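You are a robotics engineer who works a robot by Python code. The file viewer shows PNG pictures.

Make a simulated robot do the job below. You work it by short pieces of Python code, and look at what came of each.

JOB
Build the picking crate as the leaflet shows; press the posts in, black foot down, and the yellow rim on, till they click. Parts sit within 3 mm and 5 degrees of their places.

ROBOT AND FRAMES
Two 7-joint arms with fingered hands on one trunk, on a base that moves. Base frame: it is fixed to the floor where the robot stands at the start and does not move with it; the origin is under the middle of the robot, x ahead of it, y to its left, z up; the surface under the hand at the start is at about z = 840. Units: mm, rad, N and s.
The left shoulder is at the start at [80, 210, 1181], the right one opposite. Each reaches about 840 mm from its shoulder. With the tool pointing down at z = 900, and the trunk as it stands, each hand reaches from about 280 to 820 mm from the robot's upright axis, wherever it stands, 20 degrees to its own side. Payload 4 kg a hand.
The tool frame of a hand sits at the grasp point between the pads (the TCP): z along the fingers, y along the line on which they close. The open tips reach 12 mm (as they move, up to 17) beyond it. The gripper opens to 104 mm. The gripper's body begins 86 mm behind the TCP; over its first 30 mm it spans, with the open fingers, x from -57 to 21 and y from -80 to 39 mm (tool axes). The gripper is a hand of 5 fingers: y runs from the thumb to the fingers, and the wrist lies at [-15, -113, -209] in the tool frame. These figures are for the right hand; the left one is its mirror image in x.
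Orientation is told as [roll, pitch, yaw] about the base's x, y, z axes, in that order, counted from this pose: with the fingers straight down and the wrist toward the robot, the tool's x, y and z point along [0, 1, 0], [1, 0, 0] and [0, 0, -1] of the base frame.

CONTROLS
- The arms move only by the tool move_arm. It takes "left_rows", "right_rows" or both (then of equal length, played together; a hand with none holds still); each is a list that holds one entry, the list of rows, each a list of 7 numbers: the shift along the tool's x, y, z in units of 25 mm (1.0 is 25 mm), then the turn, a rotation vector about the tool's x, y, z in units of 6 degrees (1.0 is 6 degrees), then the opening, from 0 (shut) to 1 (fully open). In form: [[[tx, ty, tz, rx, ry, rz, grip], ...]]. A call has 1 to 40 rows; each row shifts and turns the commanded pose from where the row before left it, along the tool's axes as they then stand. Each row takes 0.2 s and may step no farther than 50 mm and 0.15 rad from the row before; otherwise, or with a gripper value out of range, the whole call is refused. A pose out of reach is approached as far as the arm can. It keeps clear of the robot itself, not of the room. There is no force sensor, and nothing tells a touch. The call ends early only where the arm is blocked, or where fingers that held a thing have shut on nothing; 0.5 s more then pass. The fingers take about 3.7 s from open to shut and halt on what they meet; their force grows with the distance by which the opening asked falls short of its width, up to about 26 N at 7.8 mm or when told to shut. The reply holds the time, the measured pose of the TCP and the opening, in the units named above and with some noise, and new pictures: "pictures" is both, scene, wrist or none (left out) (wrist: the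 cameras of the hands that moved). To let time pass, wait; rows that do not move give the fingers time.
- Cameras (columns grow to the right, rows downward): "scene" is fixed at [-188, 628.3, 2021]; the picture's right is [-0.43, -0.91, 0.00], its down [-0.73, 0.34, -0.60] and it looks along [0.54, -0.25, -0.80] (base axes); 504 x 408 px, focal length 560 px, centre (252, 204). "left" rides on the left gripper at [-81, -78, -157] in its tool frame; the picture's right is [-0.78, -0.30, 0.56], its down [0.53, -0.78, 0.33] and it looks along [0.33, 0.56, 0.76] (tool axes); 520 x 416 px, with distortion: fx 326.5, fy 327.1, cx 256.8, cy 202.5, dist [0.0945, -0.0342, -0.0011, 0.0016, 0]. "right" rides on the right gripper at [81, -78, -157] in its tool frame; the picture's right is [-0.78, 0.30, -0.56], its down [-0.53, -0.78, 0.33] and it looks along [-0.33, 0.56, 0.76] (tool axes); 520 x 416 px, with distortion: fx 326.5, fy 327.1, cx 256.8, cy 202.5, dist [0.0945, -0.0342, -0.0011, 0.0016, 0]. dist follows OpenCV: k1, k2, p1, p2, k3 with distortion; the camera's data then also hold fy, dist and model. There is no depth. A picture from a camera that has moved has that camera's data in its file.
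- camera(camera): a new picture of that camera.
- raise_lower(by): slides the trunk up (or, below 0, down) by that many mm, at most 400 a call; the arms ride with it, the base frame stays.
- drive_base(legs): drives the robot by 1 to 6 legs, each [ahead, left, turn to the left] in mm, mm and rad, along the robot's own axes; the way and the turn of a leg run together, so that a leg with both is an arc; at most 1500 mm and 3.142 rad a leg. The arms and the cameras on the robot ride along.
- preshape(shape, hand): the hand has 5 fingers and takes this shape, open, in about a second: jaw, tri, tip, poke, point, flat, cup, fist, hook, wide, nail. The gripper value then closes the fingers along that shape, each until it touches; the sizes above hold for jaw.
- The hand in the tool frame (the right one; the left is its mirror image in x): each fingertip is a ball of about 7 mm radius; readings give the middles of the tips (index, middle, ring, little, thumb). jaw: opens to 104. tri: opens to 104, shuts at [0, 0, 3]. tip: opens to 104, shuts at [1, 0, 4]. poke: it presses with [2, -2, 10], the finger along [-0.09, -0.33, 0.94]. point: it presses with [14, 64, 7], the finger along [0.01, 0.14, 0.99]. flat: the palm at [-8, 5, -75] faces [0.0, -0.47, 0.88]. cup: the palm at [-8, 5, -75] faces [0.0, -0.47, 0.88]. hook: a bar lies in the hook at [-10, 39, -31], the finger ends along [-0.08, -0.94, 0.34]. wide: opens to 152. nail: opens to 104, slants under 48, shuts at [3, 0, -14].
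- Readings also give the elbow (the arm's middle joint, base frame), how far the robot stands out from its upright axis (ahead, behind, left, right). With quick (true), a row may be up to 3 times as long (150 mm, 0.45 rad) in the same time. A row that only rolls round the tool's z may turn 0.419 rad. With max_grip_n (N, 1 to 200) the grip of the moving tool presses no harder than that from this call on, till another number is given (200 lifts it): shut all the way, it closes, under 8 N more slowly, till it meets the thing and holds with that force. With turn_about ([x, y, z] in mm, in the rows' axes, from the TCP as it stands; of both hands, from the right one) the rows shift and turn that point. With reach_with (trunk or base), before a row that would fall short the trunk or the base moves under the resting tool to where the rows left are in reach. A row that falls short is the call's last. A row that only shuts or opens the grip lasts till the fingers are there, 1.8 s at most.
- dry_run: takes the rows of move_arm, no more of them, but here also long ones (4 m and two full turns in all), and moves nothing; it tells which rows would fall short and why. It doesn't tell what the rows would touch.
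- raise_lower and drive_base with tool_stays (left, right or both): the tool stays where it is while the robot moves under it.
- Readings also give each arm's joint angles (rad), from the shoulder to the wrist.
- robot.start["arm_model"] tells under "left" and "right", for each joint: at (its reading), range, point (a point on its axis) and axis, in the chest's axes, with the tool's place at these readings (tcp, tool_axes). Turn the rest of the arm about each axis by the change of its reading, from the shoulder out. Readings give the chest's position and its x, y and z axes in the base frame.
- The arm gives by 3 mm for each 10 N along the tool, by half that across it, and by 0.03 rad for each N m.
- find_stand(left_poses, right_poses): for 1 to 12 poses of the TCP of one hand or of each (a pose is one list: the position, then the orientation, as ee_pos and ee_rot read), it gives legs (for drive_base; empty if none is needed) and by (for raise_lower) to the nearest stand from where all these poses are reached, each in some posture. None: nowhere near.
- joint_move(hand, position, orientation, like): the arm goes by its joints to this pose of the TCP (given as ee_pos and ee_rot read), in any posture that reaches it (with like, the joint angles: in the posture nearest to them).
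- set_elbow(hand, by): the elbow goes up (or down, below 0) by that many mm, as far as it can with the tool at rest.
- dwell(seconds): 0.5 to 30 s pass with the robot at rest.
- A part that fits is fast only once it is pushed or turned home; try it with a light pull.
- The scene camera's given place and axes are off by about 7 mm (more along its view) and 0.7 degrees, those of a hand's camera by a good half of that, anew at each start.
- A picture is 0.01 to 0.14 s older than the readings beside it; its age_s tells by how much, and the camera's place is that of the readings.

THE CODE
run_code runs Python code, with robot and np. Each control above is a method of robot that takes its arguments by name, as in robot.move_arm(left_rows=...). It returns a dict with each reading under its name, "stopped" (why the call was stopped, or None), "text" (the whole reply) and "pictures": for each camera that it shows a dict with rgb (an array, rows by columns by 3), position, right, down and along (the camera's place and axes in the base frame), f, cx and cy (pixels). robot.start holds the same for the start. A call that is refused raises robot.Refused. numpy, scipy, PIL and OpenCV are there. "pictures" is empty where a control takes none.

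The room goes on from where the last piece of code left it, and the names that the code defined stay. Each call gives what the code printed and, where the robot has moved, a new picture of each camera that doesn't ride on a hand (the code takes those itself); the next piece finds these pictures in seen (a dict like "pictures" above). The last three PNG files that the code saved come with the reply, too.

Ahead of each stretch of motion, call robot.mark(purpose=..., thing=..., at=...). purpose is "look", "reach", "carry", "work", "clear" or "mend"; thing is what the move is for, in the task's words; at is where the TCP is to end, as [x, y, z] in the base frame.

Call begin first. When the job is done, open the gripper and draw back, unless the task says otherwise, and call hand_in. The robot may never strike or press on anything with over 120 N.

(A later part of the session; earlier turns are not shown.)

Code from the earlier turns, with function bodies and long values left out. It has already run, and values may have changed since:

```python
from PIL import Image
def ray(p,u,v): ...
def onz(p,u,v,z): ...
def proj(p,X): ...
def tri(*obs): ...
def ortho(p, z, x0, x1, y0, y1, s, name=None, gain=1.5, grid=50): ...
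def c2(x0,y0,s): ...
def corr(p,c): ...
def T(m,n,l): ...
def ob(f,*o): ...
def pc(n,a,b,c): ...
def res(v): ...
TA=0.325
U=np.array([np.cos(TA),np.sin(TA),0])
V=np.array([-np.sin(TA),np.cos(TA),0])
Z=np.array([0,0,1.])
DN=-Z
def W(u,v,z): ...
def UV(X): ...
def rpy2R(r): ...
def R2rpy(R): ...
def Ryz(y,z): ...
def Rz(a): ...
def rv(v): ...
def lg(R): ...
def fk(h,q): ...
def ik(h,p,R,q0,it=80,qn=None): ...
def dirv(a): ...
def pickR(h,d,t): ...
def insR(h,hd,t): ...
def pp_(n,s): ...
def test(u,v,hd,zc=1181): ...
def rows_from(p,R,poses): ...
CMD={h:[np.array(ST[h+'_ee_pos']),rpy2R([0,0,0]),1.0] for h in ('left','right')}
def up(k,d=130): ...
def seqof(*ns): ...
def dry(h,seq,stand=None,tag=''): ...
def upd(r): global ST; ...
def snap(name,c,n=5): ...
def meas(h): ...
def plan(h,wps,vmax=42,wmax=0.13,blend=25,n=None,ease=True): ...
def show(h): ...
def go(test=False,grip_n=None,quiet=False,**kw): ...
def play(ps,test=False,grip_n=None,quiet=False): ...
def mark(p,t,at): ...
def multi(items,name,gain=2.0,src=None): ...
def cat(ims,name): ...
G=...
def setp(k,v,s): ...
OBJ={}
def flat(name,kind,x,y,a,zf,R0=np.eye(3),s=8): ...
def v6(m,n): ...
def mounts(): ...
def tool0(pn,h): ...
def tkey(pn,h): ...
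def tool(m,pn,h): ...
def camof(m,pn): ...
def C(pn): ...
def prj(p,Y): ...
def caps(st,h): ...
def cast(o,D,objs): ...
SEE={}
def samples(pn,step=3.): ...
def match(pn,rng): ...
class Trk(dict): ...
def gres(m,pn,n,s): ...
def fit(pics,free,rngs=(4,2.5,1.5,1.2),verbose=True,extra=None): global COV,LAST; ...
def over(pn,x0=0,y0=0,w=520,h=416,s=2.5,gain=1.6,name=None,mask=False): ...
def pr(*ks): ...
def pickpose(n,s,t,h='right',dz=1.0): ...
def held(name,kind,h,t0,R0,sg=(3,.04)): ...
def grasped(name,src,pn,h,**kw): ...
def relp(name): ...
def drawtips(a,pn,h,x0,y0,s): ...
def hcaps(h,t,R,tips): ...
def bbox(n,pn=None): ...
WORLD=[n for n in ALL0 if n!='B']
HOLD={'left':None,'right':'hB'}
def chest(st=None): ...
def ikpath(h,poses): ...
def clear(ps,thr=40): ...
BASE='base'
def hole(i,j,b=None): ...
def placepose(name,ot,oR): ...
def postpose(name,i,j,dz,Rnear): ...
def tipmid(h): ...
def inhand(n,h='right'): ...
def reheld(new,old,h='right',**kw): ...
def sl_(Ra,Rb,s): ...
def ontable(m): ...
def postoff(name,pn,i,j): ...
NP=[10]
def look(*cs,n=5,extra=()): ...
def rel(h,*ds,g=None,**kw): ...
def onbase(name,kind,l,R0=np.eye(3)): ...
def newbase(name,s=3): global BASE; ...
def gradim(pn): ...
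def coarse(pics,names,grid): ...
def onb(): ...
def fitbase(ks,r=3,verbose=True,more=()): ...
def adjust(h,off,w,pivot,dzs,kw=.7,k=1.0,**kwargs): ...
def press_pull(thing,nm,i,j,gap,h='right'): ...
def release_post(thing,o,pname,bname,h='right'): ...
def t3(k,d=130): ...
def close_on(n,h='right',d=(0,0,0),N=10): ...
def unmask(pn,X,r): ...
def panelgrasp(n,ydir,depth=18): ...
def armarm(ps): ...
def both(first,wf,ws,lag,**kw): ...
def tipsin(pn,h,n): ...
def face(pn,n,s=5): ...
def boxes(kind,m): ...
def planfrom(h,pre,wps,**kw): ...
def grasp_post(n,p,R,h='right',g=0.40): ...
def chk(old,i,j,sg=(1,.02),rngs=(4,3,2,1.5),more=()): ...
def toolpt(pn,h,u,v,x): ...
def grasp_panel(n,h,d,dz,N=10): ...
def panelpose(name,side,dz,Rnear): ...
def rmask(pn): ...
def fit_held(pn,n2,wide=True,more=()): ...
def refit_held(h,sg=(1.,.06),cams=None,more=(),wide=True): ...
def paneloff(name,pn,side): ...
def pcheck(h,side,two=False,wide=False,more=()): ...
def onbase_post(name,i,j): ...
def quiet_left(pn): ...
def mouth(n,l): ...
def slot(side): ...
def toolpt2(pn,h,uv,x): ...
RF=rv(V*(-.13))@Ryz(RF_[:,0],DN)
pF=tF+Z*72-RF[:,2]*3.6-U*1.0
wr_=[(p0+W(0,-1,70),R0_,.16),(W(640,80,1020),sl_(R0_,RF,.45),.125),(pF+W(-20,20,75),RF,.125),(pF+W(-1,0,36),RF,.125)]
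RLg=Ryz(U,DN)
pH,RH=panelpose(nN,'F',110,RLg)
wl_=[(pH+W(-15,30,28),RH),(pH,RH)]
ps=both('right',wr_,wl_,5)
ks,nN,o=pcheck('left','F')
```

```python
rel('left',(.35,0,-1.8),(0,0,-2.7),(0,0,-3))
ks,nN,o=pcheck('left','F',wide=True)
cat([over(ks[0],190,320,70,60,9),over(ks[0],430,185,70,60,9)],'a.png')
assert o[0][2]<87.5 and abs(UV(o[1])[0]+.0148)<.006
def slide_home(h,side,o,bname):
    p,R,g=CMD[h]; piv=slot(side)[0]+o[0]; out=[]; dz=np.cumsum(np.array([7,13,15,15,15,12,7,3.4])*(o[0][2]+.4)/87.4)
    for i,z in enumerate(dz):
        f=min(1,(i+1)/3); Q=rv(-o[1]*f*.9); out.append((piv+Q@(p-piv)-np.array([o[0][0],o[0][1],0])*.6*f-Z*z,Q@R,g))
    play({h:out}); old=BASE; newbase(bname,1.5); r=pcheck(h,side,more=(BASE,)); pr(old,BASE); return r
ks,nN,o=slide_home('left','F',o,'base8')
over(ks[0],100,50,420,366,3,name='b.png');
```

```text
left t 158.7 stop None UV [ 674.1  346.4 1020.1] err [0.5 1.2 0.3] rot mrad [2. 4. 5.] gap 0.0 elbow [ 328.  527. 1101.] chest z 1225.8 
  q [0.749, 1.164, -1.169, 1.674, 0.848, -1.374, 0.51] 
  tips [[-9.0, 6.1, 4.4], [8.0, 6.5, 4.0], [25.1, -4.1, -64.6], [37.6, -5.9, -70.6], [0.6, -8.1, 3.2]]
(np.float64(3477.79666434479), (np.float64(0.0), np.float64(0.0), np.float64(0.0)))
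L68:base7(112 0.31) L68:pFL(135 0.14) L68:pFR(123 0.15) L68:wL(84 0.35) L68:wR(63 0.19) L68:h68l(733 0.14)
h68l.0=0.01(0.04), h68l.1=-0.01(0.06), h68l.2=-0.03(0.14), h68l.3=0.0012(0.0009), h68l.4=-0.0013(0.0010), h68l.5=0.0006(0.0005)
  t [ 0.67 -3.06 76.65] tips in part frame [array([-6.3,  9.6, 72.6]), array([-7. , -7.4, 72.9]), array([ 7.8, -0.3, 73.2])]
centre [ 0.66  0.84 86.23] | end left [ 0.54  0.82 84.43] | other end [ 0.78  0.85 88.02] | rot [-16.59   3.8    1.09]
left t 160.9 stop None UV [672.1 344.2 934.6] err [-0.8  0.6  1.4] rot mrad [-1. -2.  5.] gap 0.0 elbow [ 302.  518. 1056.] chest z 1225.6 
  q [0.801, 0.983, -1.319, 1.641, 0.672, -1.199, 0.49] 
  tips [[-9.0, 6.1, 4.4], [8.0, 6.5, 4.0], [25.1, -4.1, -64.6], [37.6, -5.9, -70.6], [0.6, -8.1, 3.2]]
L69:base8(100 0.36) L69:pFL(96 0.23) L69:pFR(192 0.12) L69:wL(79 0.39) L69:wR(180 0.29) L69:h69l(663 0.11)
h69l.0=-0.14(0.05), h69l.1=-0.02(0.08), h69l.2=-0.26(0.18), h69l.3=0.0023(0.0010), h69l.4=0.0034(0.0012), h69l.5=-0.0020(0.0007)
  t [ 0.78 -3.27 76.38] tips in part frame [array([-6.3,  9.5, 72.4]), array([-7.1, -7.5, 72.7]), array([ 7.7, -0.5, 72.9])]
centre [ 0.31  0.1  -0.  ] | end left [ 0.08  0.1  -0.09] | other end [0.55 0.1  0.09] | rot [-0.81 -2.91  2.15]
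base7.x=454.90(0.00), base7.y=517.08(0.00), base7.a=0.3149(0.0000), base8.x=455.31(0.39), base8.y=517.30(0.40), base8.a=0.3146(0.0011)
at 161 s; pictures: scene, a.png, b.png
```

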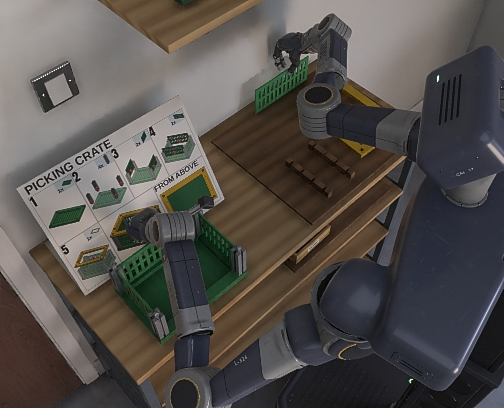

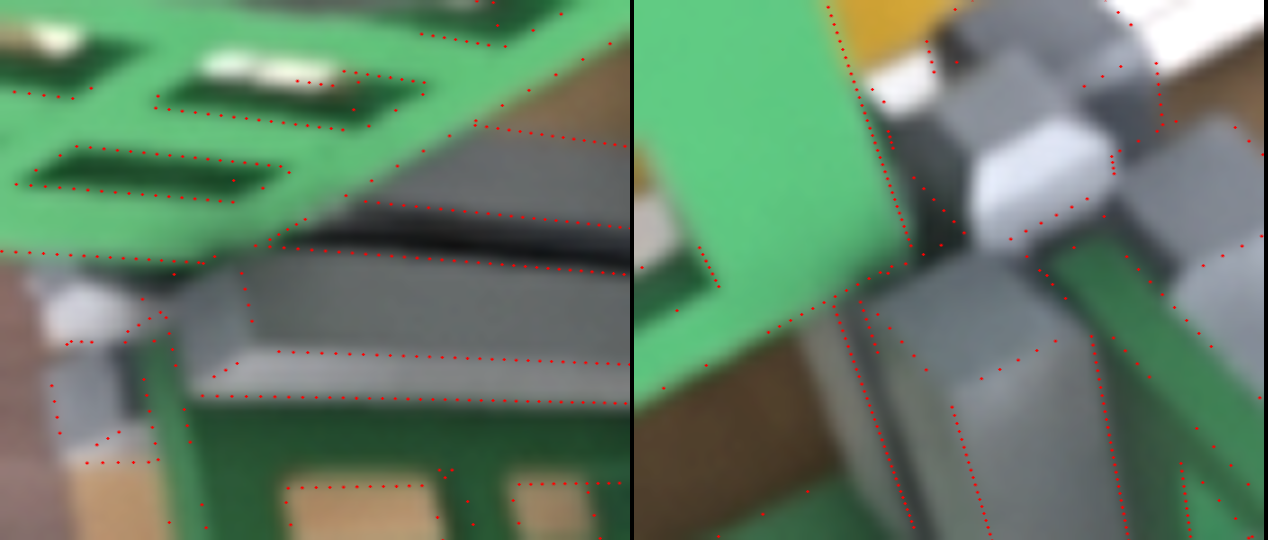

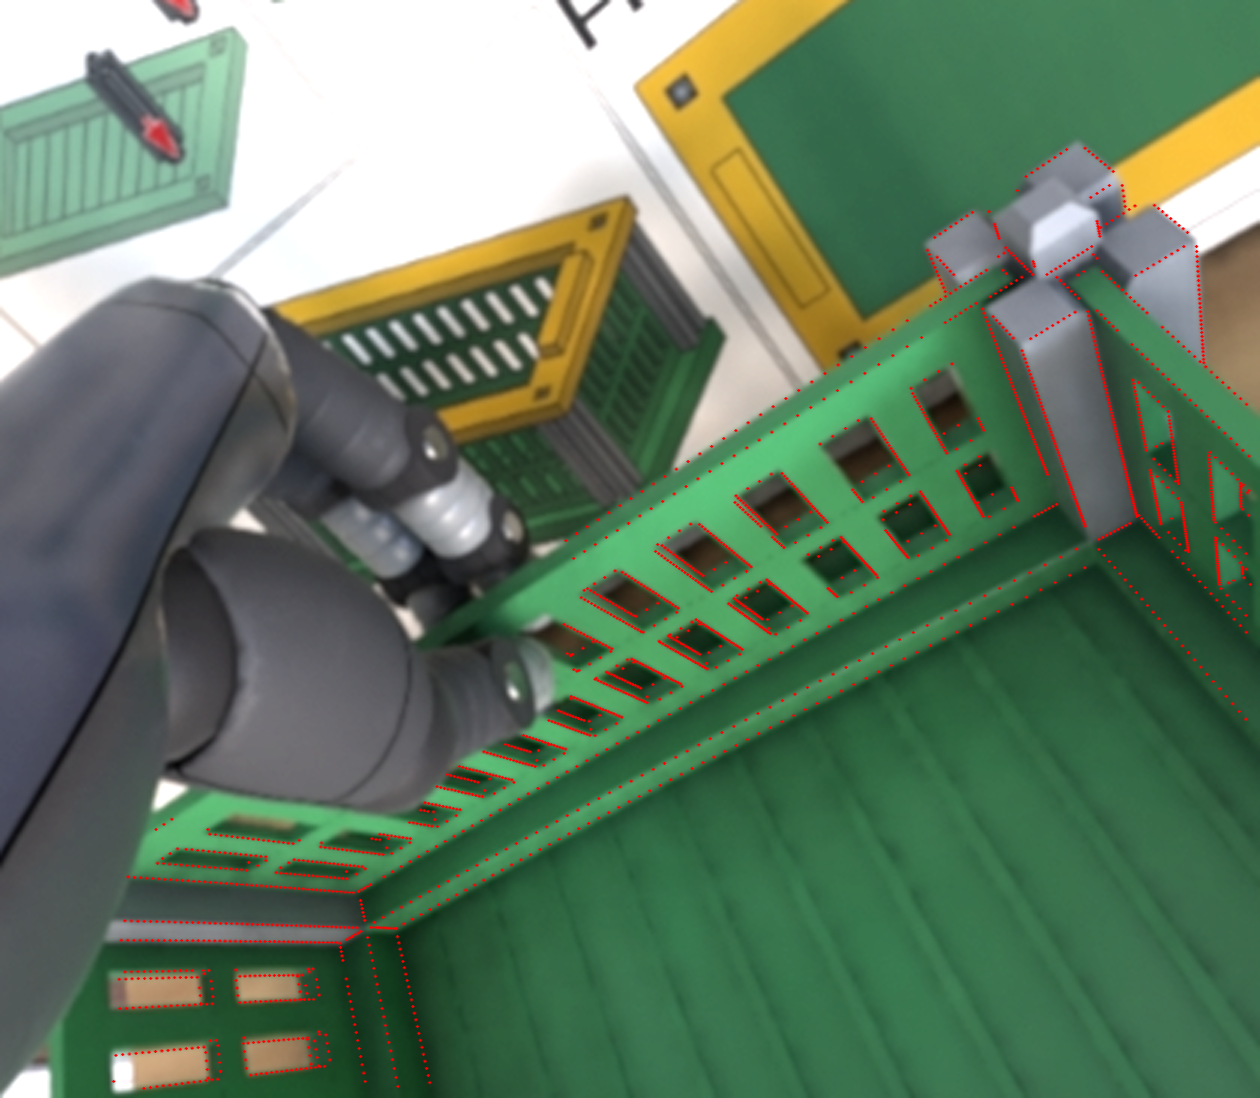

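```python
pn,=look('right'); quiet_left(pn); fit([pn],['T'],rngs=(4,3,2,1.5)); d=tipsin(pn,'right','F'); print(UV(d))
mark('clear','first long panel',W(560,590,1060))
p,R,g=CMD['right']; dd=UV(d); p1=p+W(-dd[0]-1.0,-dd[1],-2)
pl,Rl,_=CMD['left']
play({'left':[(pl,Rl,.19)]*4,'right':[(p+(p1-p)*f,R,g) for f in(.3,.7,1,1)]})
HOLD['left']=None; WORLD.append('wF')
pn,ksn=look('right','scene'); fit([pn],['T'],rngs=(4,3,2,1.5)); d=tipsin(pn,'right','F'); print(UV(d))
Image.fromarray(drawtips(over(pn,s=2.5,gain=1.2),pn,'right',0,0,2.5)).save('a.png')
```

```text
R70:F(577 0.10) R70:mat(26 0.95) R70:rim(44 0.11)
tips in F [[3.1, 7.5, 108.4], [3.8, -10.3, 107.9], [-23.2, -0.4, 105.3]] mid [ -9.85  -0.92 106.7 ]
[ -9.85  -0.93 106.7 ]
left t 162.2 stop None UV [671.8 344.4 934. ] err [-1.1  0.8  0.8] rot mrad [0. 0. 5.] gap 17.7 elbow [ 302.  513. 1055.] chest z 1225.6 
  q [0.803, 0.981, -1.319, 1.641, 0.672, -1.197, 0.49] 
  tips [[-8.8, 17.3, 3.3], [8.3, 16.7, 4.0], [25.1, -6.7, -60.6], [36.2, -7.9, -63.9], [-0.7, -17.8, 4.0]]
right t 162.2 stop None UV [ 874.6 -269.7  957.7] err [-1.3 -2.4 -0.9] rot mrad [-4.  3. -3.] gap 13.2 elbow [ 550.  -46. 1171.] chest z 1225.6 
  q [0.023, 1.389, 1.55, 1.014, -0.744, -1.028, -1.068] 
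  tips [[8.1, 12.8, 3.3], [-9.7, 13.4, 4.0], [-24.9, -6.9, -56.1], [-35.4, -7.9, -62.3], [0.2, -13.7, 3.1]]
R71:F(630 0.12) R71:mat(23 0.64) R71:rim(18 0.14)
tips in F [[12.6, 8.0, 106.2], [13.3, -9.8, 105.6], [-13.7, 0.1, 103.1]] mid [ -0.41  -0.36 104.5 ]
[ -0.41  -0.36 104.5 ]
at 162 s; pictures: scene, a.png
```

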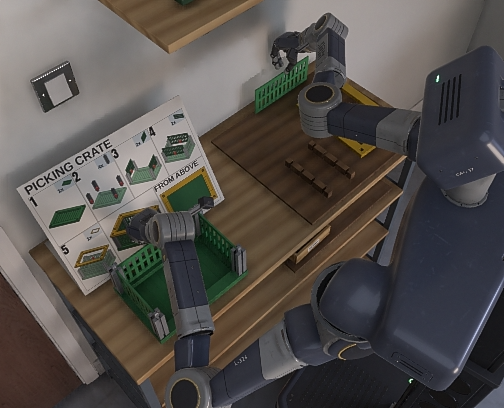

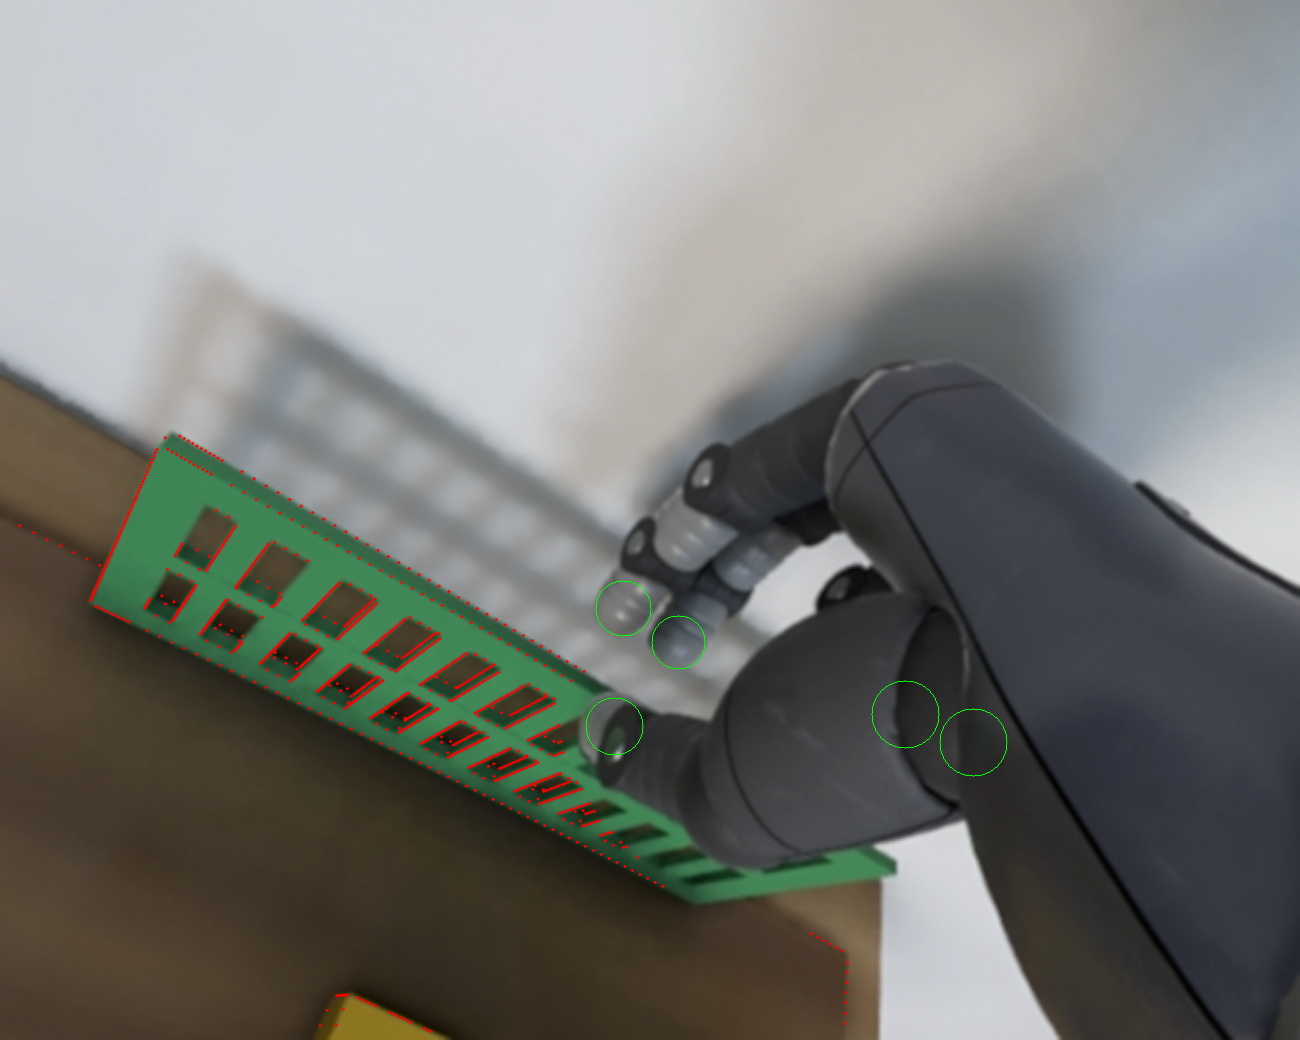

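```python
ppk=W(560,590,1060); Rpk=Ryz(dirv(TA-.6),DN)
a=plan('left',[(pl+Z*65,Rl),(ppk,Rpk)])
p,R,g=CMD['right']; dz=d[2]-72
b=[(p-Z*dz*f,R,g) for f in(.25,.6,.9,1)]; b+=[(p-Z*dz,R,0.)]*(len(a)-len(b))
ps={'left':a,'right':b}; clear({'left':a},40)
mark('reach','second long panel',p-Z*dz)
play(ps,grip_n=10)
WORLD.remove('F'); pn,kl=look('right','left',extra=['~F']); fit([pn],['T'],rngs=(3,2),verbose=False)
nm='h%d'%NP[0]; grasped(nm,'F',pn,'right'); HOLD['right']=nm; SEE[pn]=WORLD+[nm]; fit_held(pn,nm); inhand(nm)
fit([kl],['T',BASE],rngs=(3,2,1.5)); pr(BASE)
over(pn,s=2,gain=1.2,name='a.png'); over(kl,s=2,name='b.png');
```

```text
left clearance {'wF': (6.5, 'thumb', 0.3)} 
  end q [ 1.19  1.3  -0.96  1.19  1.58 -1.6  -0.87] elbow [ 220.  580. 1136.]
left t 164.8 stop None UV [ 558.5  589.2 1061.4] err [-1.5 -0.8  1.4] rot mrad [5. 0. 4.] gap 18.4 elbow [ 215.  582. 1132.] chest z 1225.4 
  q [1.211, 1.299, -0.958, 1.232, 1.581, -1.606, -0.841] 
  tips [[-8.8, 17.3, 3.3], [8.3, 16.7, 4.0], [24.7, -6.6, -55.2], [36.2, -7.6, -61.8], [-0.7, -17.8, 4.0]]
right t 164.8 stop None UV [ 872.7 -267.9  924.9] err [-3.2 -0.6 -1.2] rot mrad [-4.  3. -3.] gap 0.1 elbow [ 547.  -50. 1158.] chest z 1225.4 
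  q [0.033, 1.346, 1.597, 0.981, -0.712, -0.969, -1.11] 
  tips [[8.9, 7.7, 4.0], [-9.4, 8.2, 4.0], [-23.8, -6.6, -63.5], [-36.2, -7.8, -69.4], [0.6, -6.1, 3.6]]
(np.float64(3071.5172352781788), (np.float64(-0.03), np.float64(0.015), np.float64(0.0)))
R72:mat(20 0.15) R72:rim(22 0.09) R72:h72(713 0.11)
h72.0=-0.22(0.03), h72.1=0.20(0.05), h72.2=-0.18(0.12), h72.3=-0.0295(0.0009), h72.4=0.0008(0.0009), h72.5=0.0189(0.0005)
  t [-0.45 -5.8  75.4 ] tips in part frame [array([ 6.4,  9.9, 72.3]), array([ 7.2, -8.4, 72.5]), array([-7.3,  1.3, 71.4])]
L72:base8(193 0.42) L72:pFL(136 0.27) L72:pFR(11 0.12) L72:pNL(227 0.12) L72:wL(390 0.50) L72:wR(12 0.45) L72:wF(454 0.15)
base8.x=455.34(0.46), base8.y=517.03(0.42), base8.a=0.3177(0.0010)
at 165 s; pictures: scene, a.png, b.png
```

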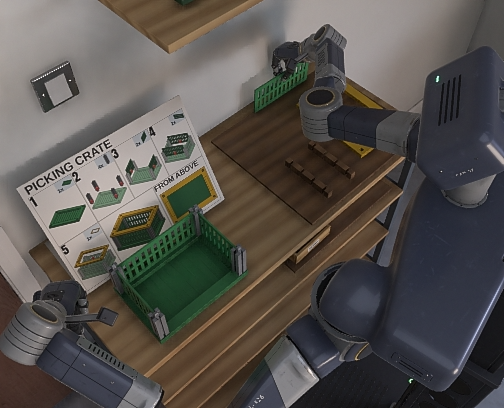

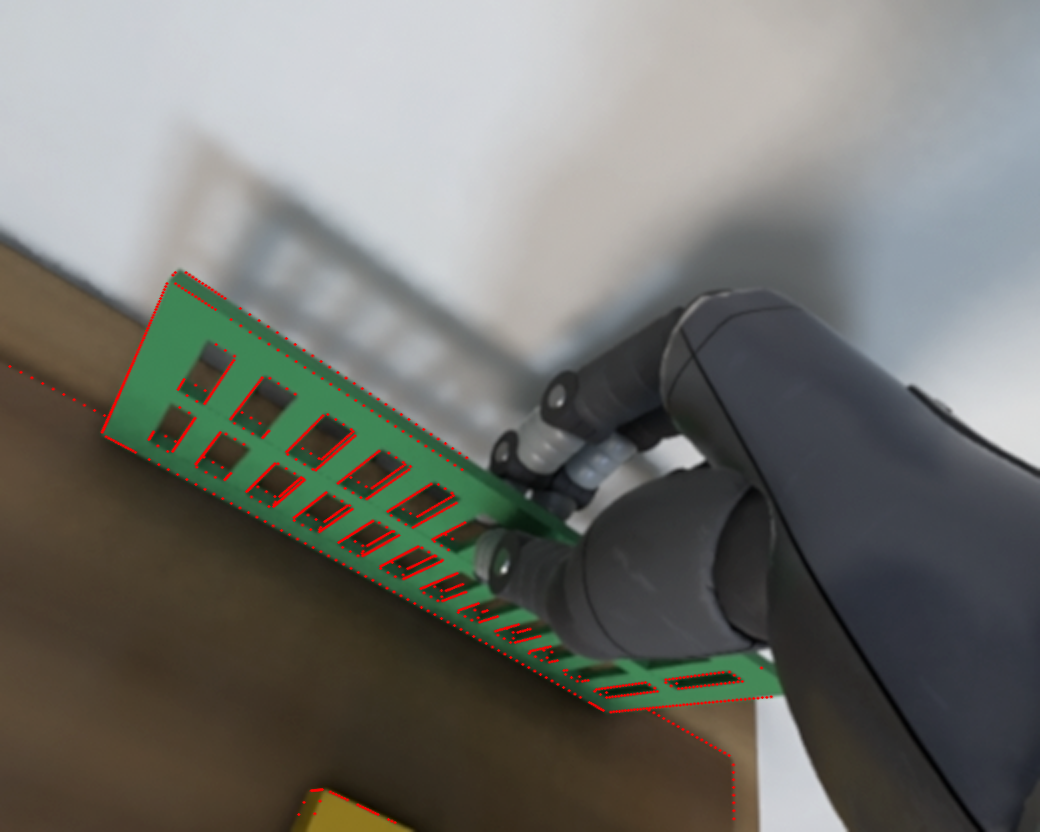

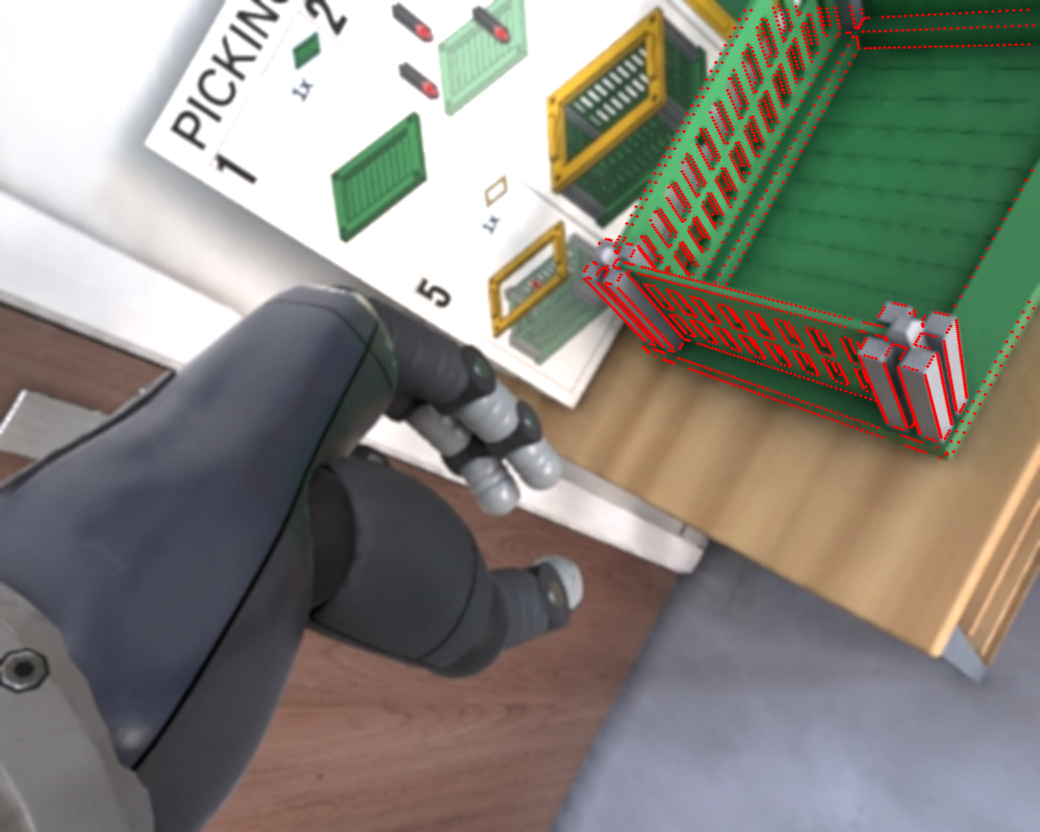

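```python
def onbase_panel(name,kind,l,Q):
    for k in range(3): setp(f'{name}.{k}',0,(.35,1.,.3)[k])
    def f(m,pn=None):
        b=[n.lstrip('~') for n in (SEE[pn] if pn else WORLD) if OBJ[n.lstrip('~')][0]=='base'][0]
        t,R=OBJ[b][1](m,pn); return t+R@(np.array(l,float)+Q@np.array([m[f'{name}.{k}'] for k in range(3)])),R@Q
    OBJ[name]=(kind,f)
WN=['wL','wR','wF','wN']
for n,k,l,Q in(('wL','short',(0,115,0),Rz(np.pi/2)),('wR','short',(0,-115,0),Rz(np.pi/2)),('wF','long',(75,0,0),np.eye(3)),('wN','long',(-75,0,0),np.eye(3))): onbase_panel(n,k,l,Q)
mark('carry','second long panel',panelpose(nm,'N',0,RLg)[0])
rel('right',(-1,0,7),(-8,3,15),(-14,8,16))
ks,nm=refit_held('right',cams=('right','scene')); fit([kl,ks[1],'L69','R63'],['T',BASE,*WN],rngs=(2,1.5,1.2)); pr(BASE,*WN)
p0=CMD['right'][0]
pH,RH=panelpose(nm,'N',108,RLg); print(UV(pH))
wp=[(W(780,-190,1010),sl_(RF,RH,.3)),(W(590,90,1070),RH),(pH+Z*22-V*20,RH),(pH,RH)]
ps=go(right=wp+[(pH-Z*109,RH)],test=True)
ps=go(right=wp,test=True); clear(ps,50)
```

```text
right t 166.0 stop None UV [ 849.7 -257.1  962.7] err [-3.2 -0.8 -1.4] rot mrad [-4.  3. -3.] gap 0.1 elbow [ 543.  -21. 1174.] chest z 1225.4 
  q [-0.061, 1.393, 1.566, 1.168, -0.721, -1.082, -1.122] 
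  tips [[8.9, 7.7, 4.0], [-9.4, 8.2, 4.0], [-25.3, -4.4, -65.0], [-37.2, -4.8, -70.2], [0.6, -6.1, 3.6]]
(np.float64(3358.441380331983), (np.float64(0.0), np.float64(0.0), np.float64(0.0)))
R73:mat(29 0.39) R73:rim(68 0.11) R73:h73r(740 0.12)
h73r.0=-0.02(0.03), h73r.1=-0.00(0.05), h73r.2=0.00(0.12), h73r.3=0.0001(0.0009), h73r.4=0.0006(0.0009), h73r.5=-0.0003(0.0005)
  t [-0.43 -5.81 75.41] tips in part frame [array([ 6.4,  9.9, 72.3]), array([ 7.2, -8.4, 72.5]), array([-7.3,  1.4, 71.4])]
L72:base8(189 0.31) L72:pFL(130 0.29) L72:pFR(11 0.17) L72:pNL(220 0.07) L72:wL(387 0.17) L72:wR(12 0.21) L72:wF(449 0.15) S73:K(59 0.09) S73:mat(41 0.07) S73:base8(103 0.16) S73:pFL(63 0.28) S73:pFR(54 0.16) S73:pNL(77 0.16) S73:pNR(97 0.10) S73:wL(179 0.30) S73:wR(147 0.32) S73:wF(181 0.13) S73:h73r(124 0.27) L69:base8(104 0.36) L69:pFL(96 0.10) L69:pFR(196 0.10) L69:wL(86 0.18) L69:wR(177 0.18) L69:h69l(663 0.11) R63:base7(309 0.25) R63:pFL(148 0.09) R63:pFR(100 0.11) R63:pNL(90 0.13) R63:pNR(287 0.20) R63:wL(338 0.12) R63:h63r(306 0.13)
base8.x=455.06(0.14), base8.y=516.95(0.08), base8.a=0.3159(0.0006), wL.0=-0.73(0.07), wL.1=-0.21(0.05), wL.2=0.21(0.12), wR.0=0.15(0.09), wR.1=0.46(0.17), wR.2=-0.04(0.27), wF.0=0.25(0.17), wF.1=0.04(0.15), wF.2=0.03(0.24), wN.0=0.00(0.00), wN.1=0.00(0.00), wN.2=0.00(0.00)
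[ 519.65  346.06 1041.27]
22 rows: every row is in reach
19 rows: every row is in reach
right clearance {'wall': (36.5, 'fing1', 0.3), 'mat*': (41.7, 'held', 0.3), 'rim*': (43.4, 'held', 1.7), 'other': (1.5, 'fore', 19.0), 'wR*': (18.9, 'held', 19.0), 'pNR*': (8.1, 'held', 19.0), 'pNL*': (7.7, 'held', 19.0), 'wL*': (18.9, 'held', 19.0)} 
  end q [-1.69  1.38  1.25  1.23 -1.76 -1.24  0.72] elbow [ 154.  157. 1162.]
at 166 s; pictures: scene
```

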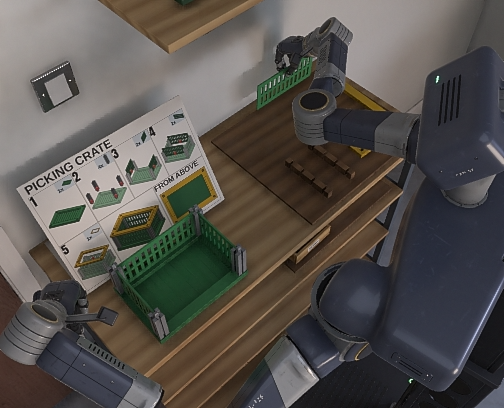

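```python
play(ps)
ks,nm,o=pcheck('right','N',two=True,wide=True)
over(ks[0],s=2.5,name='a.png'); over(ks[1],290,0,230,230,3,name='b.png');
```

```text
right t 170.9 stop None UV [ 518.4  345.  1042.5] err [-1.2 -1.   1.2] rot mrad [ 4.  3. -3.] gap 0.1 elbow [ 157.  156. 1143.] chest z 1226.6 
  q [-1.686, 1.314, 1.152, 1.276, -1.66, -1.302, 0.7] 
  tips [[8.6, 6.6, 3.8], [-9.1, 7.2, 4.1], [-25.3, -4.4, -65.0], [-37.2, -4.8, -70.2], [0.0, -7.4, 2.9]]
(np.float64(2989.747456273915), (np.float64(-0.014999999999999986), np.float64(-0.045), np.float64(-0.015)))
R74:mat(12 0.18) R74:base8(169 0.28) R74:pFL(60 0.15) R74:pNL(137 0.15) R74:pNR(201 0.13) R74:wL(57 0.25) R74:wR(28 0.43) R74:wF(312 0.14) R74:h74r(654 0.09)
h74r.0=-0.13(0.03), h74r.1=-0.81(0.06), h74r.2=0.22(0.14), h74r.3=-0.0299(0.0010), h74r.4=-0.0057(0.0009), h74r.5=-0.0381(0.0005)
  t [-1.17 -4.34 75.76] tips in part frame [array([ 6.3,  9.4, 72.6]), array([ 6.5, -8.3, 72.3]), array([-7.9,  1.1, 72.5])]
R74:mat(12 0.24) R74:base8(168 0.31) R74:pFL(60 0.15) R74:pNL(135 0.16) R74:pNR(202 0.16) R74:wL(56 0.24) R74:wR(27 0.42) R74:wF(313 0.14) R74:h74r(652 0.10) L74:base8(187 0.27) L74:pFL(130 0.26) L74:pFR(10 0.12) L74:pNL(221 0.09) L74:wL(395 0.17) L74:wR(3 0.39) L74:wF(441 0.15) L74:h74r(276 0.15)
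centre [ -0.03  -0.43 108.27] | end left [ -3.72  -0.5  107.68] | other end [  3.67  -0.35 108.86] | rot [ -4.93 -27.11  34.16]
at 171 s; pictures: scene, a.png, b.png
```

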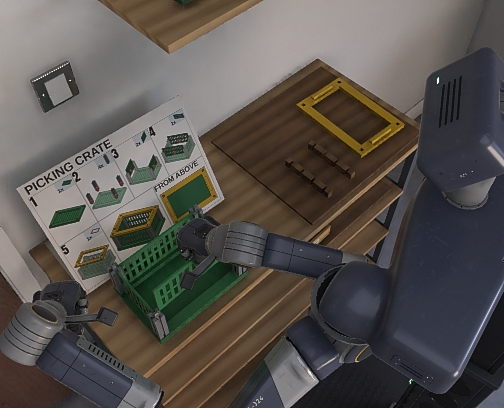

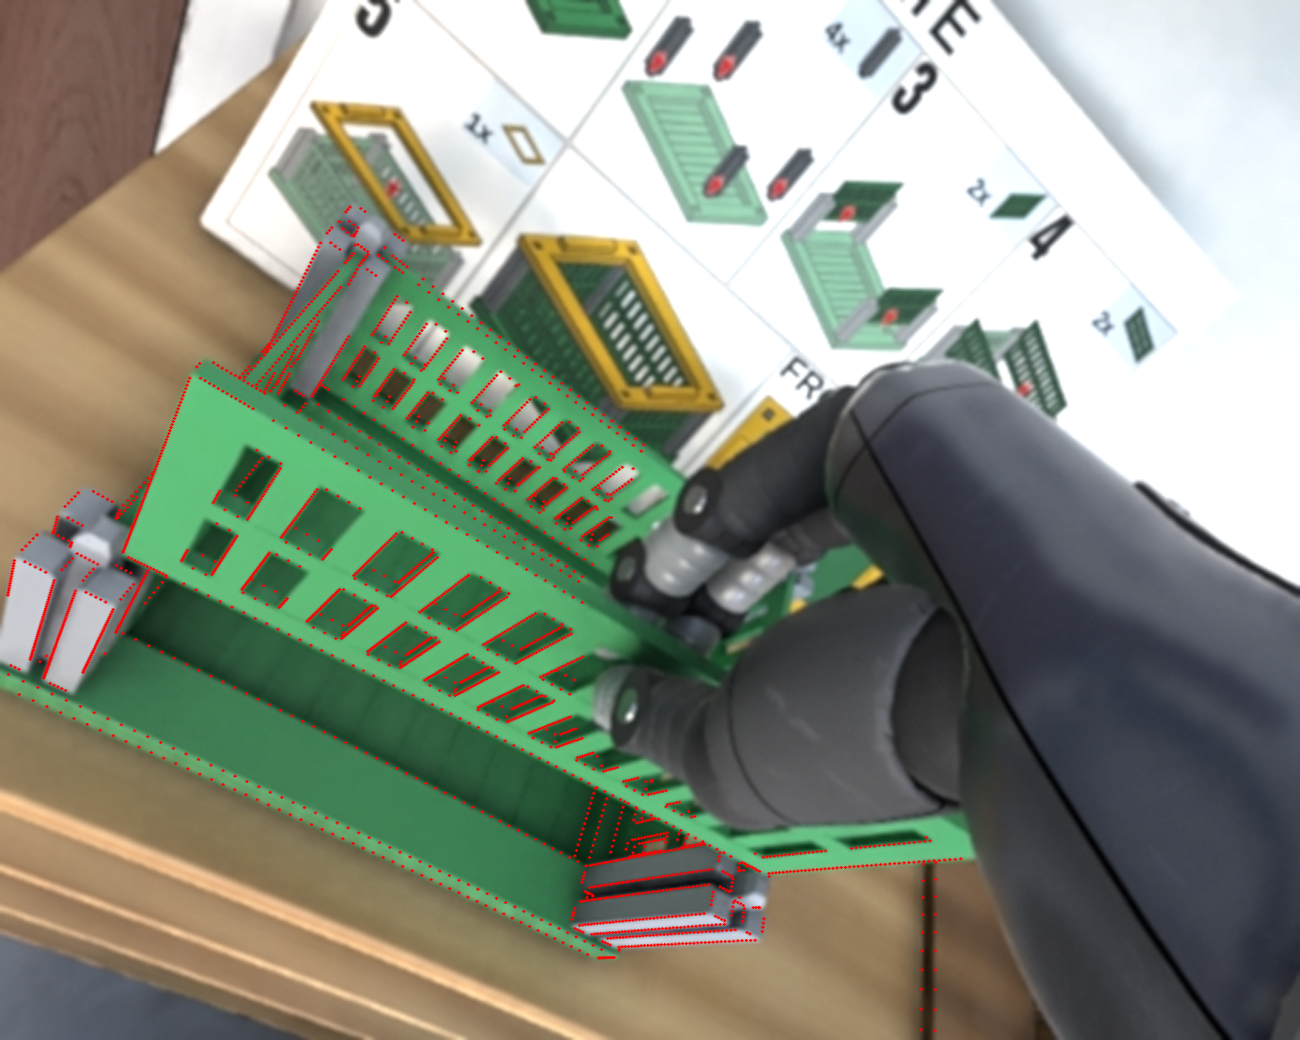

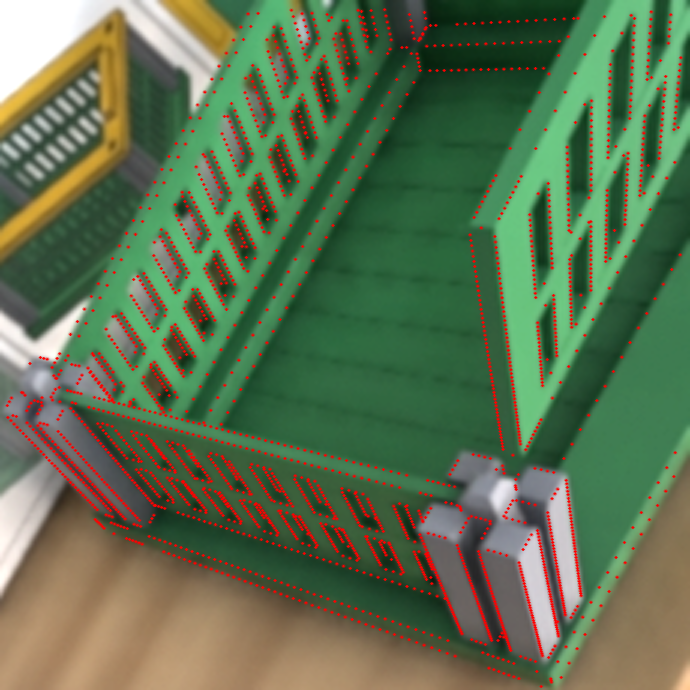

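```python
adjust('right',o[0],o[1],slot('N')[0]+o[0],[-1.5,-5,-5.5,-2.7],kw=1)
ks,nm,o=pcheck('right','N',two=True)
```

```text
right t 172.1 stop None UV [ 519.8  346.7 1026.7] err [-2.   0.6  0.1] rot mrad [1. 1. 3.] gap 0.1 elbow [ 164.  155. 1139.] chest z 1226.6 
  q [-1.665, 1.3, 1.166, 1.248, -1.644, -1.309, 0.737] 
  tips [[8.6, 6.6, 3.8], [-9.1, 7.2, 4.1], [-25.3, -4.4, -65.0], [-37.2, -4.8, -70.2], [0.0, -7.4, 2.9]]
R75:mat(12 0.23) R75:base8(193 0.24) R75:pFL(78 0.18) R75:pNL(132 0.15) R75:pNR(188 0.14) R75:wL(90 0.30) R75:wR(11 0.61) R75:wF(332 0.10) R75:h75r(652 0.09)
h75r.0=-0.08(0.03), h75r.1=-0.11(0.05), h75r.2=0.04(0.14), h75r.3=-0.0021(0.0009), h75r.4=0.0020(0.0009), h75r.5=-0.0070(0.0005)
  t [-1.11 -4.28 75.76] tips in part frame [array([ 6.5,  9.5, 72.5]), array([ 6.6, -8.2, 72.3]), array([-7.8,  1.3, 72.5])]
R75:mat(12 0.23) R75:base8(192 0.27) R75:pFL(75 0.17) R75:pNL(133 0.15) R75:pNR(188 0.16) R75:wL(88 0.29) R75:wR(11 0.60) R75:wF(333 0.11) R75:h75r(650 0.10) L75:base8(185 0.28) L75:pFL(129 0.32) L75:pFR(10 0.15) L75:pNL(215 0.08) L75:wL(411 0.16) L75:wF(427 0.13) L75:h75r(315 0.15)
centre [-0.06  0.47 92.57] | end left [-1.58  0.46 92.52] | other end [ 1.46  0.48 92.62] | rot [-0.46 -2.11 14.  ]
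at 172 s; pictures: scene
```

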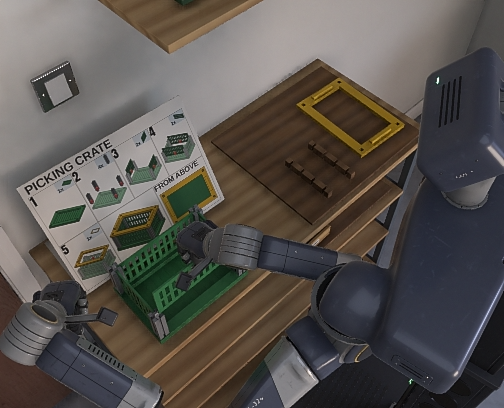

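```python
adjust('right',o[0],o[1]*[0,0,1],slot('N')[0]+o[0],[0.],kw=1,k=.5)
ks,nm,o=pcheck('right','N',two=True)
```

```text
right t 172.6 stop None UV [ 520.2  345.9 1026. ] err [-1.6  0.  -0.6] rot mrad [-1.  4. -1.] gap 0.1 elbow [ 162.  157. 1139.] chest z 1226.6 
  q [-1.662, 1.3, 1.162, 1.241, -1.653, -1.321, 0.757] 
  tips [[8.6, 6.6, 3.8], [-9.1, 7.2, 4.1], [-25.3, -4.4, -65.0], [-37.2, -4.8, -70.2], [0.0, -7.4, 2.9]]
R76:mat(12 0.26) R76:base8(191 0.17) R76:pFL(83 0.17) R76:pNL(125 0.15) R76:pNR(187 0.16) R76:wL(84 0.31) R76:wR(7 0.82) R76:wF(341 0.12) R76:h76r(646 0.11)
h76r.0=0.01(0.03), h76r.1=0.03(0.05), h76r.2=0.08(0.14), h76r.3=-0.0001(0.0009), h76r.4=-0.0015(0.0009), h76r.5=0.0007(0.0005)
  t [-1.18 -4.25 75.76] tips in part frame [array([ 6.5,  9.5, 72.5]), array([ 6.6, -8.2, 72.2]), array([-7.8,  1.3, 72.5])]
R76:mat(12 0.26) R76:base8(191 0.22) R76:pFL(82 0.16) R76:pNL(123 0.15) R76:pNR(186 0.19) R76:wL(85 0.31) R76:wR(7 0.82) R76:wF(340 0.13) R76:h76r(645 0.10) L76:base8(181 0.26) L76:pFL(132 0.30) L76:pFR(10 0.11) L76:pNL(217 0.09) L76:wL(404 0.17) L76:wF(431 0.13) L76:h76r(332 0.16)
centre [-0.19 -0.65 92.49] | end left [ 0.32 -0.65 92.22] | other end [-0.7  -0.65 92.77] | rot [-2.53 -0.92 -4.71]
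at 173 s; pictures: scene
```

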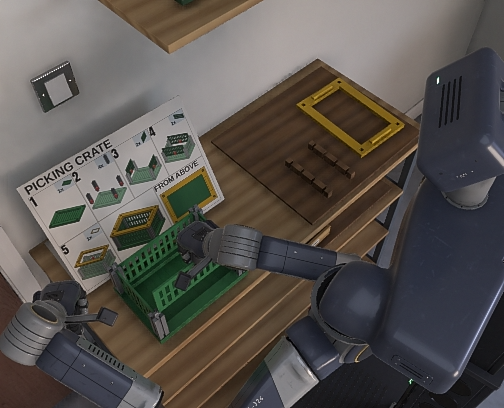

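```python
adjust('right',o[0],o[1]*[0,0,1],slot('N')[0]+o[0],[-.7,-2,-2.8],kw=.9,k=.7)
ks,nm,o=pcheck('right','N',two=True,wide=True)
cat([over(ks[0],5,190,70,60,9),over(ks[0],265,320,70,60,9)],'a.png')
assert o[0][2]<88.3 and abs(UV(o[1])[0])<.009
ks,nm,o=slide_home('right','N',o,'base9')
over(ks[0],s=2,name='b.png');
```

```text
right t 173.5 stop None UV [ 521.8  346.3 1021.7] err [-0.1 -0.   0.6] rot mrad [ 0.  4. -5.] gap 0.1 elbow [ 166.  157. 1134.] chest z 1226.6 
  q [-1.662, 1.292, 1.166, 1.237, -1.648, -1.316, 0.764] 
  tips [[8.6, 6.6, 3.8], [-9.1, 7.2, 4.1], [-25.3, -4.4, -65.0], [-37.2, -4.8, -70.2], [0.0, -7.4, 2.9]]
(np.float64(2988.1031341130556), (np.float64(0.0), np.float64(0.0), np.float64(0.0)))
R77:mat(10 0.17) R77:base8(194 0.19) R77:pFL(81 0.15) R77:pNL(122 0.15) R77:pNR(185 0.15) R77:wL(81 0.31) R77:wR(3 0.79) R77:wF(343 0.11) R77:h77r(648 0.10)
h77r.0=0.02(0.03), h77r.1=-0.00(0.05), h77r.2=0.05(0.14), h77r.3=-0.0003(0.0009), h77r.4=0.0000(0.0009), h77r.5=0.0003(0.0005)
  t [-1.14 -4.25 75.76] tips in part frame [array([ 6.5,  9.5, 72.5]), array([ 6.6, -8.2, 72.2]), array([-7.8,  1.3, 72.5])]
R77:mat(10 0.14) R77:base8(194 0.22) R77:pFL(82 0.13) R77:pNL(122 0.16) R77:pNR(186 0.19) R77:wL(81 0.29) R77:wR(3 0.80) R77:wF(344 0.12) R77:h77r(648 0.11) L77:base8(184 0.28) L77:pFL(129 0.28) L77:pFR(10 0.15) L77:pNL(217 0.08) L77:wL(410 0.17) L77:wR(5 0.55) L77:wF(429 0.14) L77:h77r(325 0.16)
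centre [ 0.07  0.25 88.21] | end left [ 0.44  0.25 88.06] | other end [-0.3   0.25 88.37] | rot [-1.44 -1.58 -3.42]
right t 175.6 stop None UV [521.8 345.1 934.1] err [-0.2 -1.   1.6] rot mrad [ 0.  4. -0.] gap 0.1 elbow [ 168.  140. 1092.] chest z 1226.2 
  q [-1.672, 1.124, 1.241, 1.197, -1.562, -1.196, 0.874] 
  tips [[8.6, 6.6, 3.8], [-9.1, 7.2, 4.1], [-25.3, -4.4, -65.0], [-37.2, -4.8, -70.2], [0.0, -7.4, 2.9]]
R78:base9(168 0.23) R78:pFL(31 0.16) R78:pNL(273 0.12) R78:pNR(150 0.17) R78:wL(266 0.29) R78:wF(405 0.15) R78:h78r(558 0.10)
h78r.0=0.08(0.04), h78r.1=0.11(0.08), h78r.2=-0.32(0.18), h78r.3=0.0001(0.0010), h78r.4=0.0027(0.0012), h78r.5=0.0049(0.0008)
  t [-0.81 -4.18 75.37] tips in part frame [array([ 6.4,  9.4, 72.1]), array([ 6.5, -8.3, 71.9]), array([-7.9,  1.2, 72.1])]
centre [-0.33 -0.15 -0.17] | end left [-0.36 -0.15 -0.04] | other end [-0.3  -0.15 -0.3 ] | rot [ 1.2  -0.84  0.28]
base8.x=455.06(0.00), base8.y=516.95(0.00), base8.a=0.3159(0.0000), base9.x=456.09(0.39), base9.y=517.21(0.39), base9.a=0.3158(0.0010)
at 176 s; pictures: scene, a.png, b.png
```

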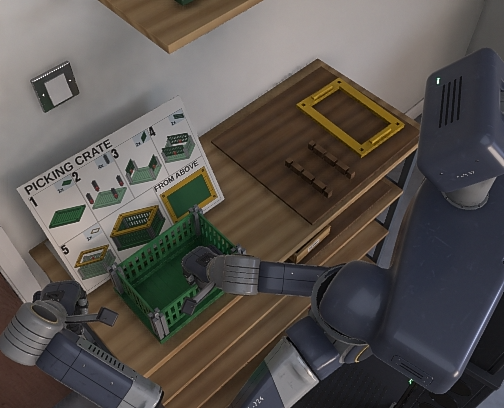

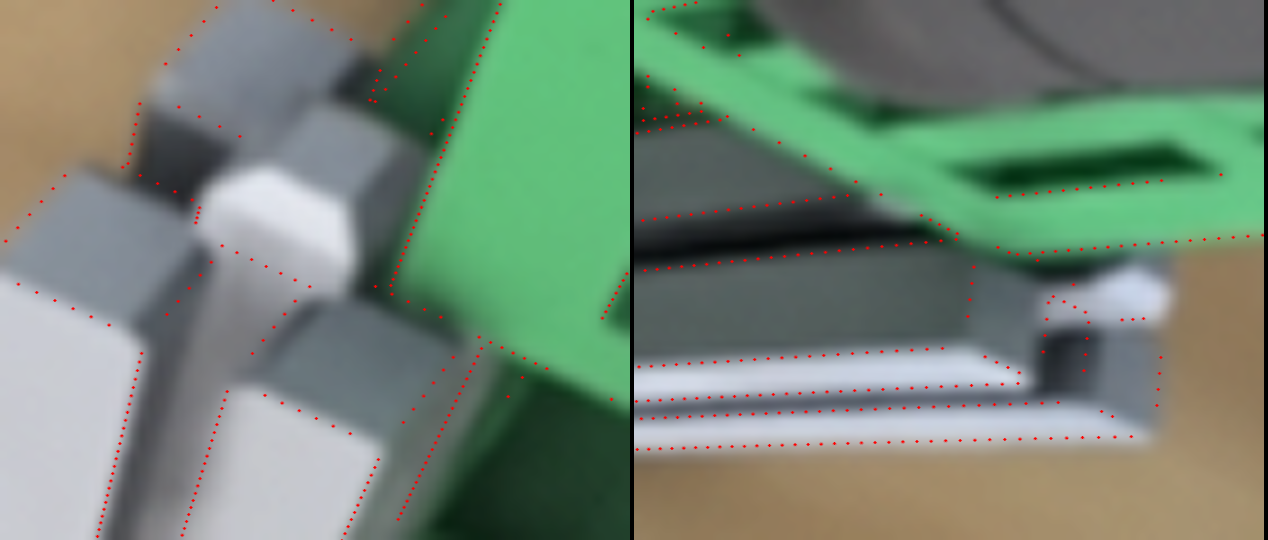

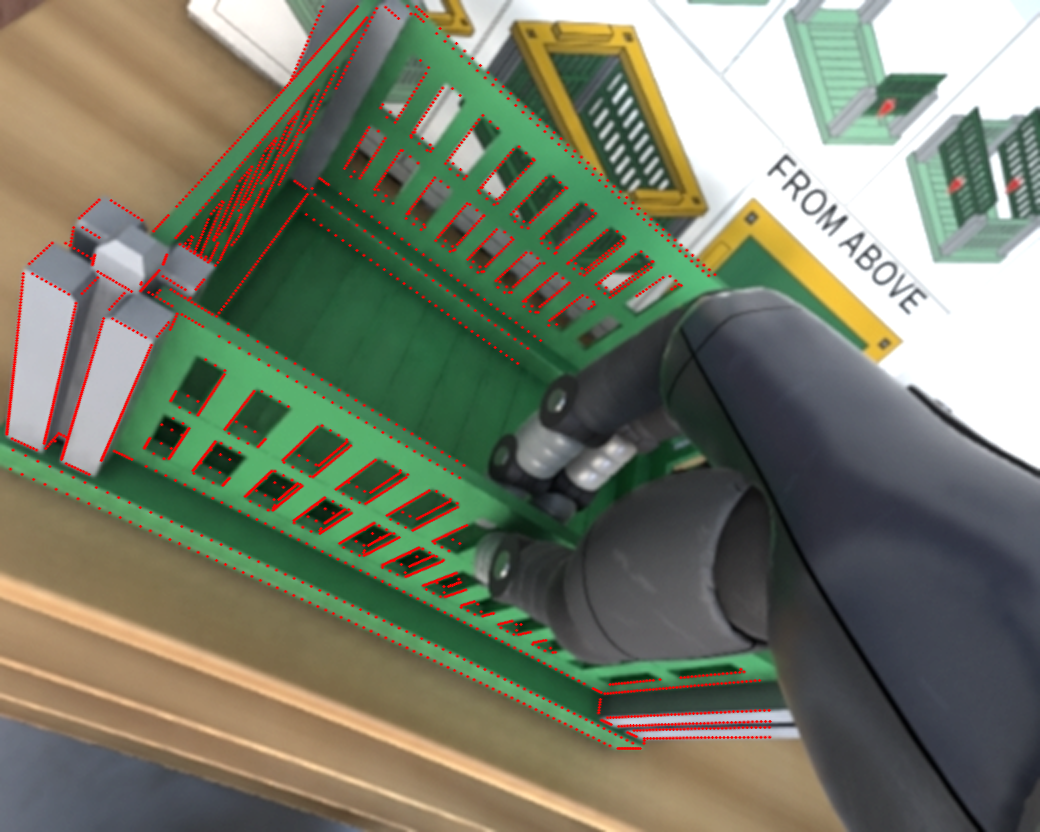

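```python
mark('clear','second long panel',CMD['right'][0]+Z*70)
rel('right',(0,0,0),g=0.19); HOLD['right']=None; WORLD.append('wN')
def rimgrasp():
    t,R=OBJ['rim'][1](G); y=-R[:,0]*np.sign(R[:,0]@V); p=t-y*(75+(G['ro']-G['ri'])/2)+y*.8; p[2]=G['zm']+11; return p,Ryz(y,DN)
pR,RR_=rimgrasp(); print(UV(pR),UV(RR_[:,1]))
p0,R0_=CMD['right'][:2]
wp=[(p0+W(0,0,70),R0_,.19),(W(570,120,1020),sl_(R0_,RR_,.3),.3),(pR+W(-5,25,110),RR_,.43),(pR+Z*40,RR_,.43)]
ps=go(right=wp+[(pR,RR_)],test=True); clear(ps,50)
dry('right',wp+[(pR,RR_),(pR+Z*100,RR_),(W(560,100,1000),Ryz(U,DN)),(W(520,346,1000),Ryz(U,DN)),(W(520,346,958),Ryz(U,DN))])
dry('right',wp+[(pR,RR_),(pR+Z*100,RR_),(W(560,100,1000),Ryz(U,DN+U*.2)),(W(520,346,1000),Ryz(U,DN+U*.2)),(W(520,346,958),Ryz(U,DN+U*.2))])
ps=go(right=wp,test=True)
```

```text
right t 177.1 stop None UV [520.2 344.8 932.9] err [-1.7 -1.2  0.4] rot mrad [-2.  6. -0.] gap 19.2 elbow [ 168.  136. 1089.] chest z 1226.1 
  q [-1.67, 1.124, 1.241, 1.194, -1.562, -1.197, 0.876] 
  tips [[9.3, 17.5, 4.0], [-8.9, 17.0, 4.0], [-24.9, -5.8, -57.3], [-36.6, -6.6, -63.7], [-0.1, -18.1, 3.3]]
[ 679.65 -273.19  860.02] [-0.05 -1.    0.  ]
21 rows: every row is in reach
right clearance {'wN': (7.7, 'fing1', 0.7), 'other': (35.4, 'fore', 3.0), 'pNR': (40.8, 'thumb', 5.0), 'rim': (-4.0, 'thumb', 21.0), 'mat': (-0.3, 'thumb', 21.0), 'table': (8.7, 'thumb', 21.0), 'K': (46.0, 'thumb', 21.0)} 
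  end q [-0.45  1.04  1.5   1.36 -1.59 -1.14  1.03] elbow [ 456.   52. 1074.]
 right every row is in reach
 right every row is in reach
20 rows: every row is in reach
at 177 s; pictures: scene
```

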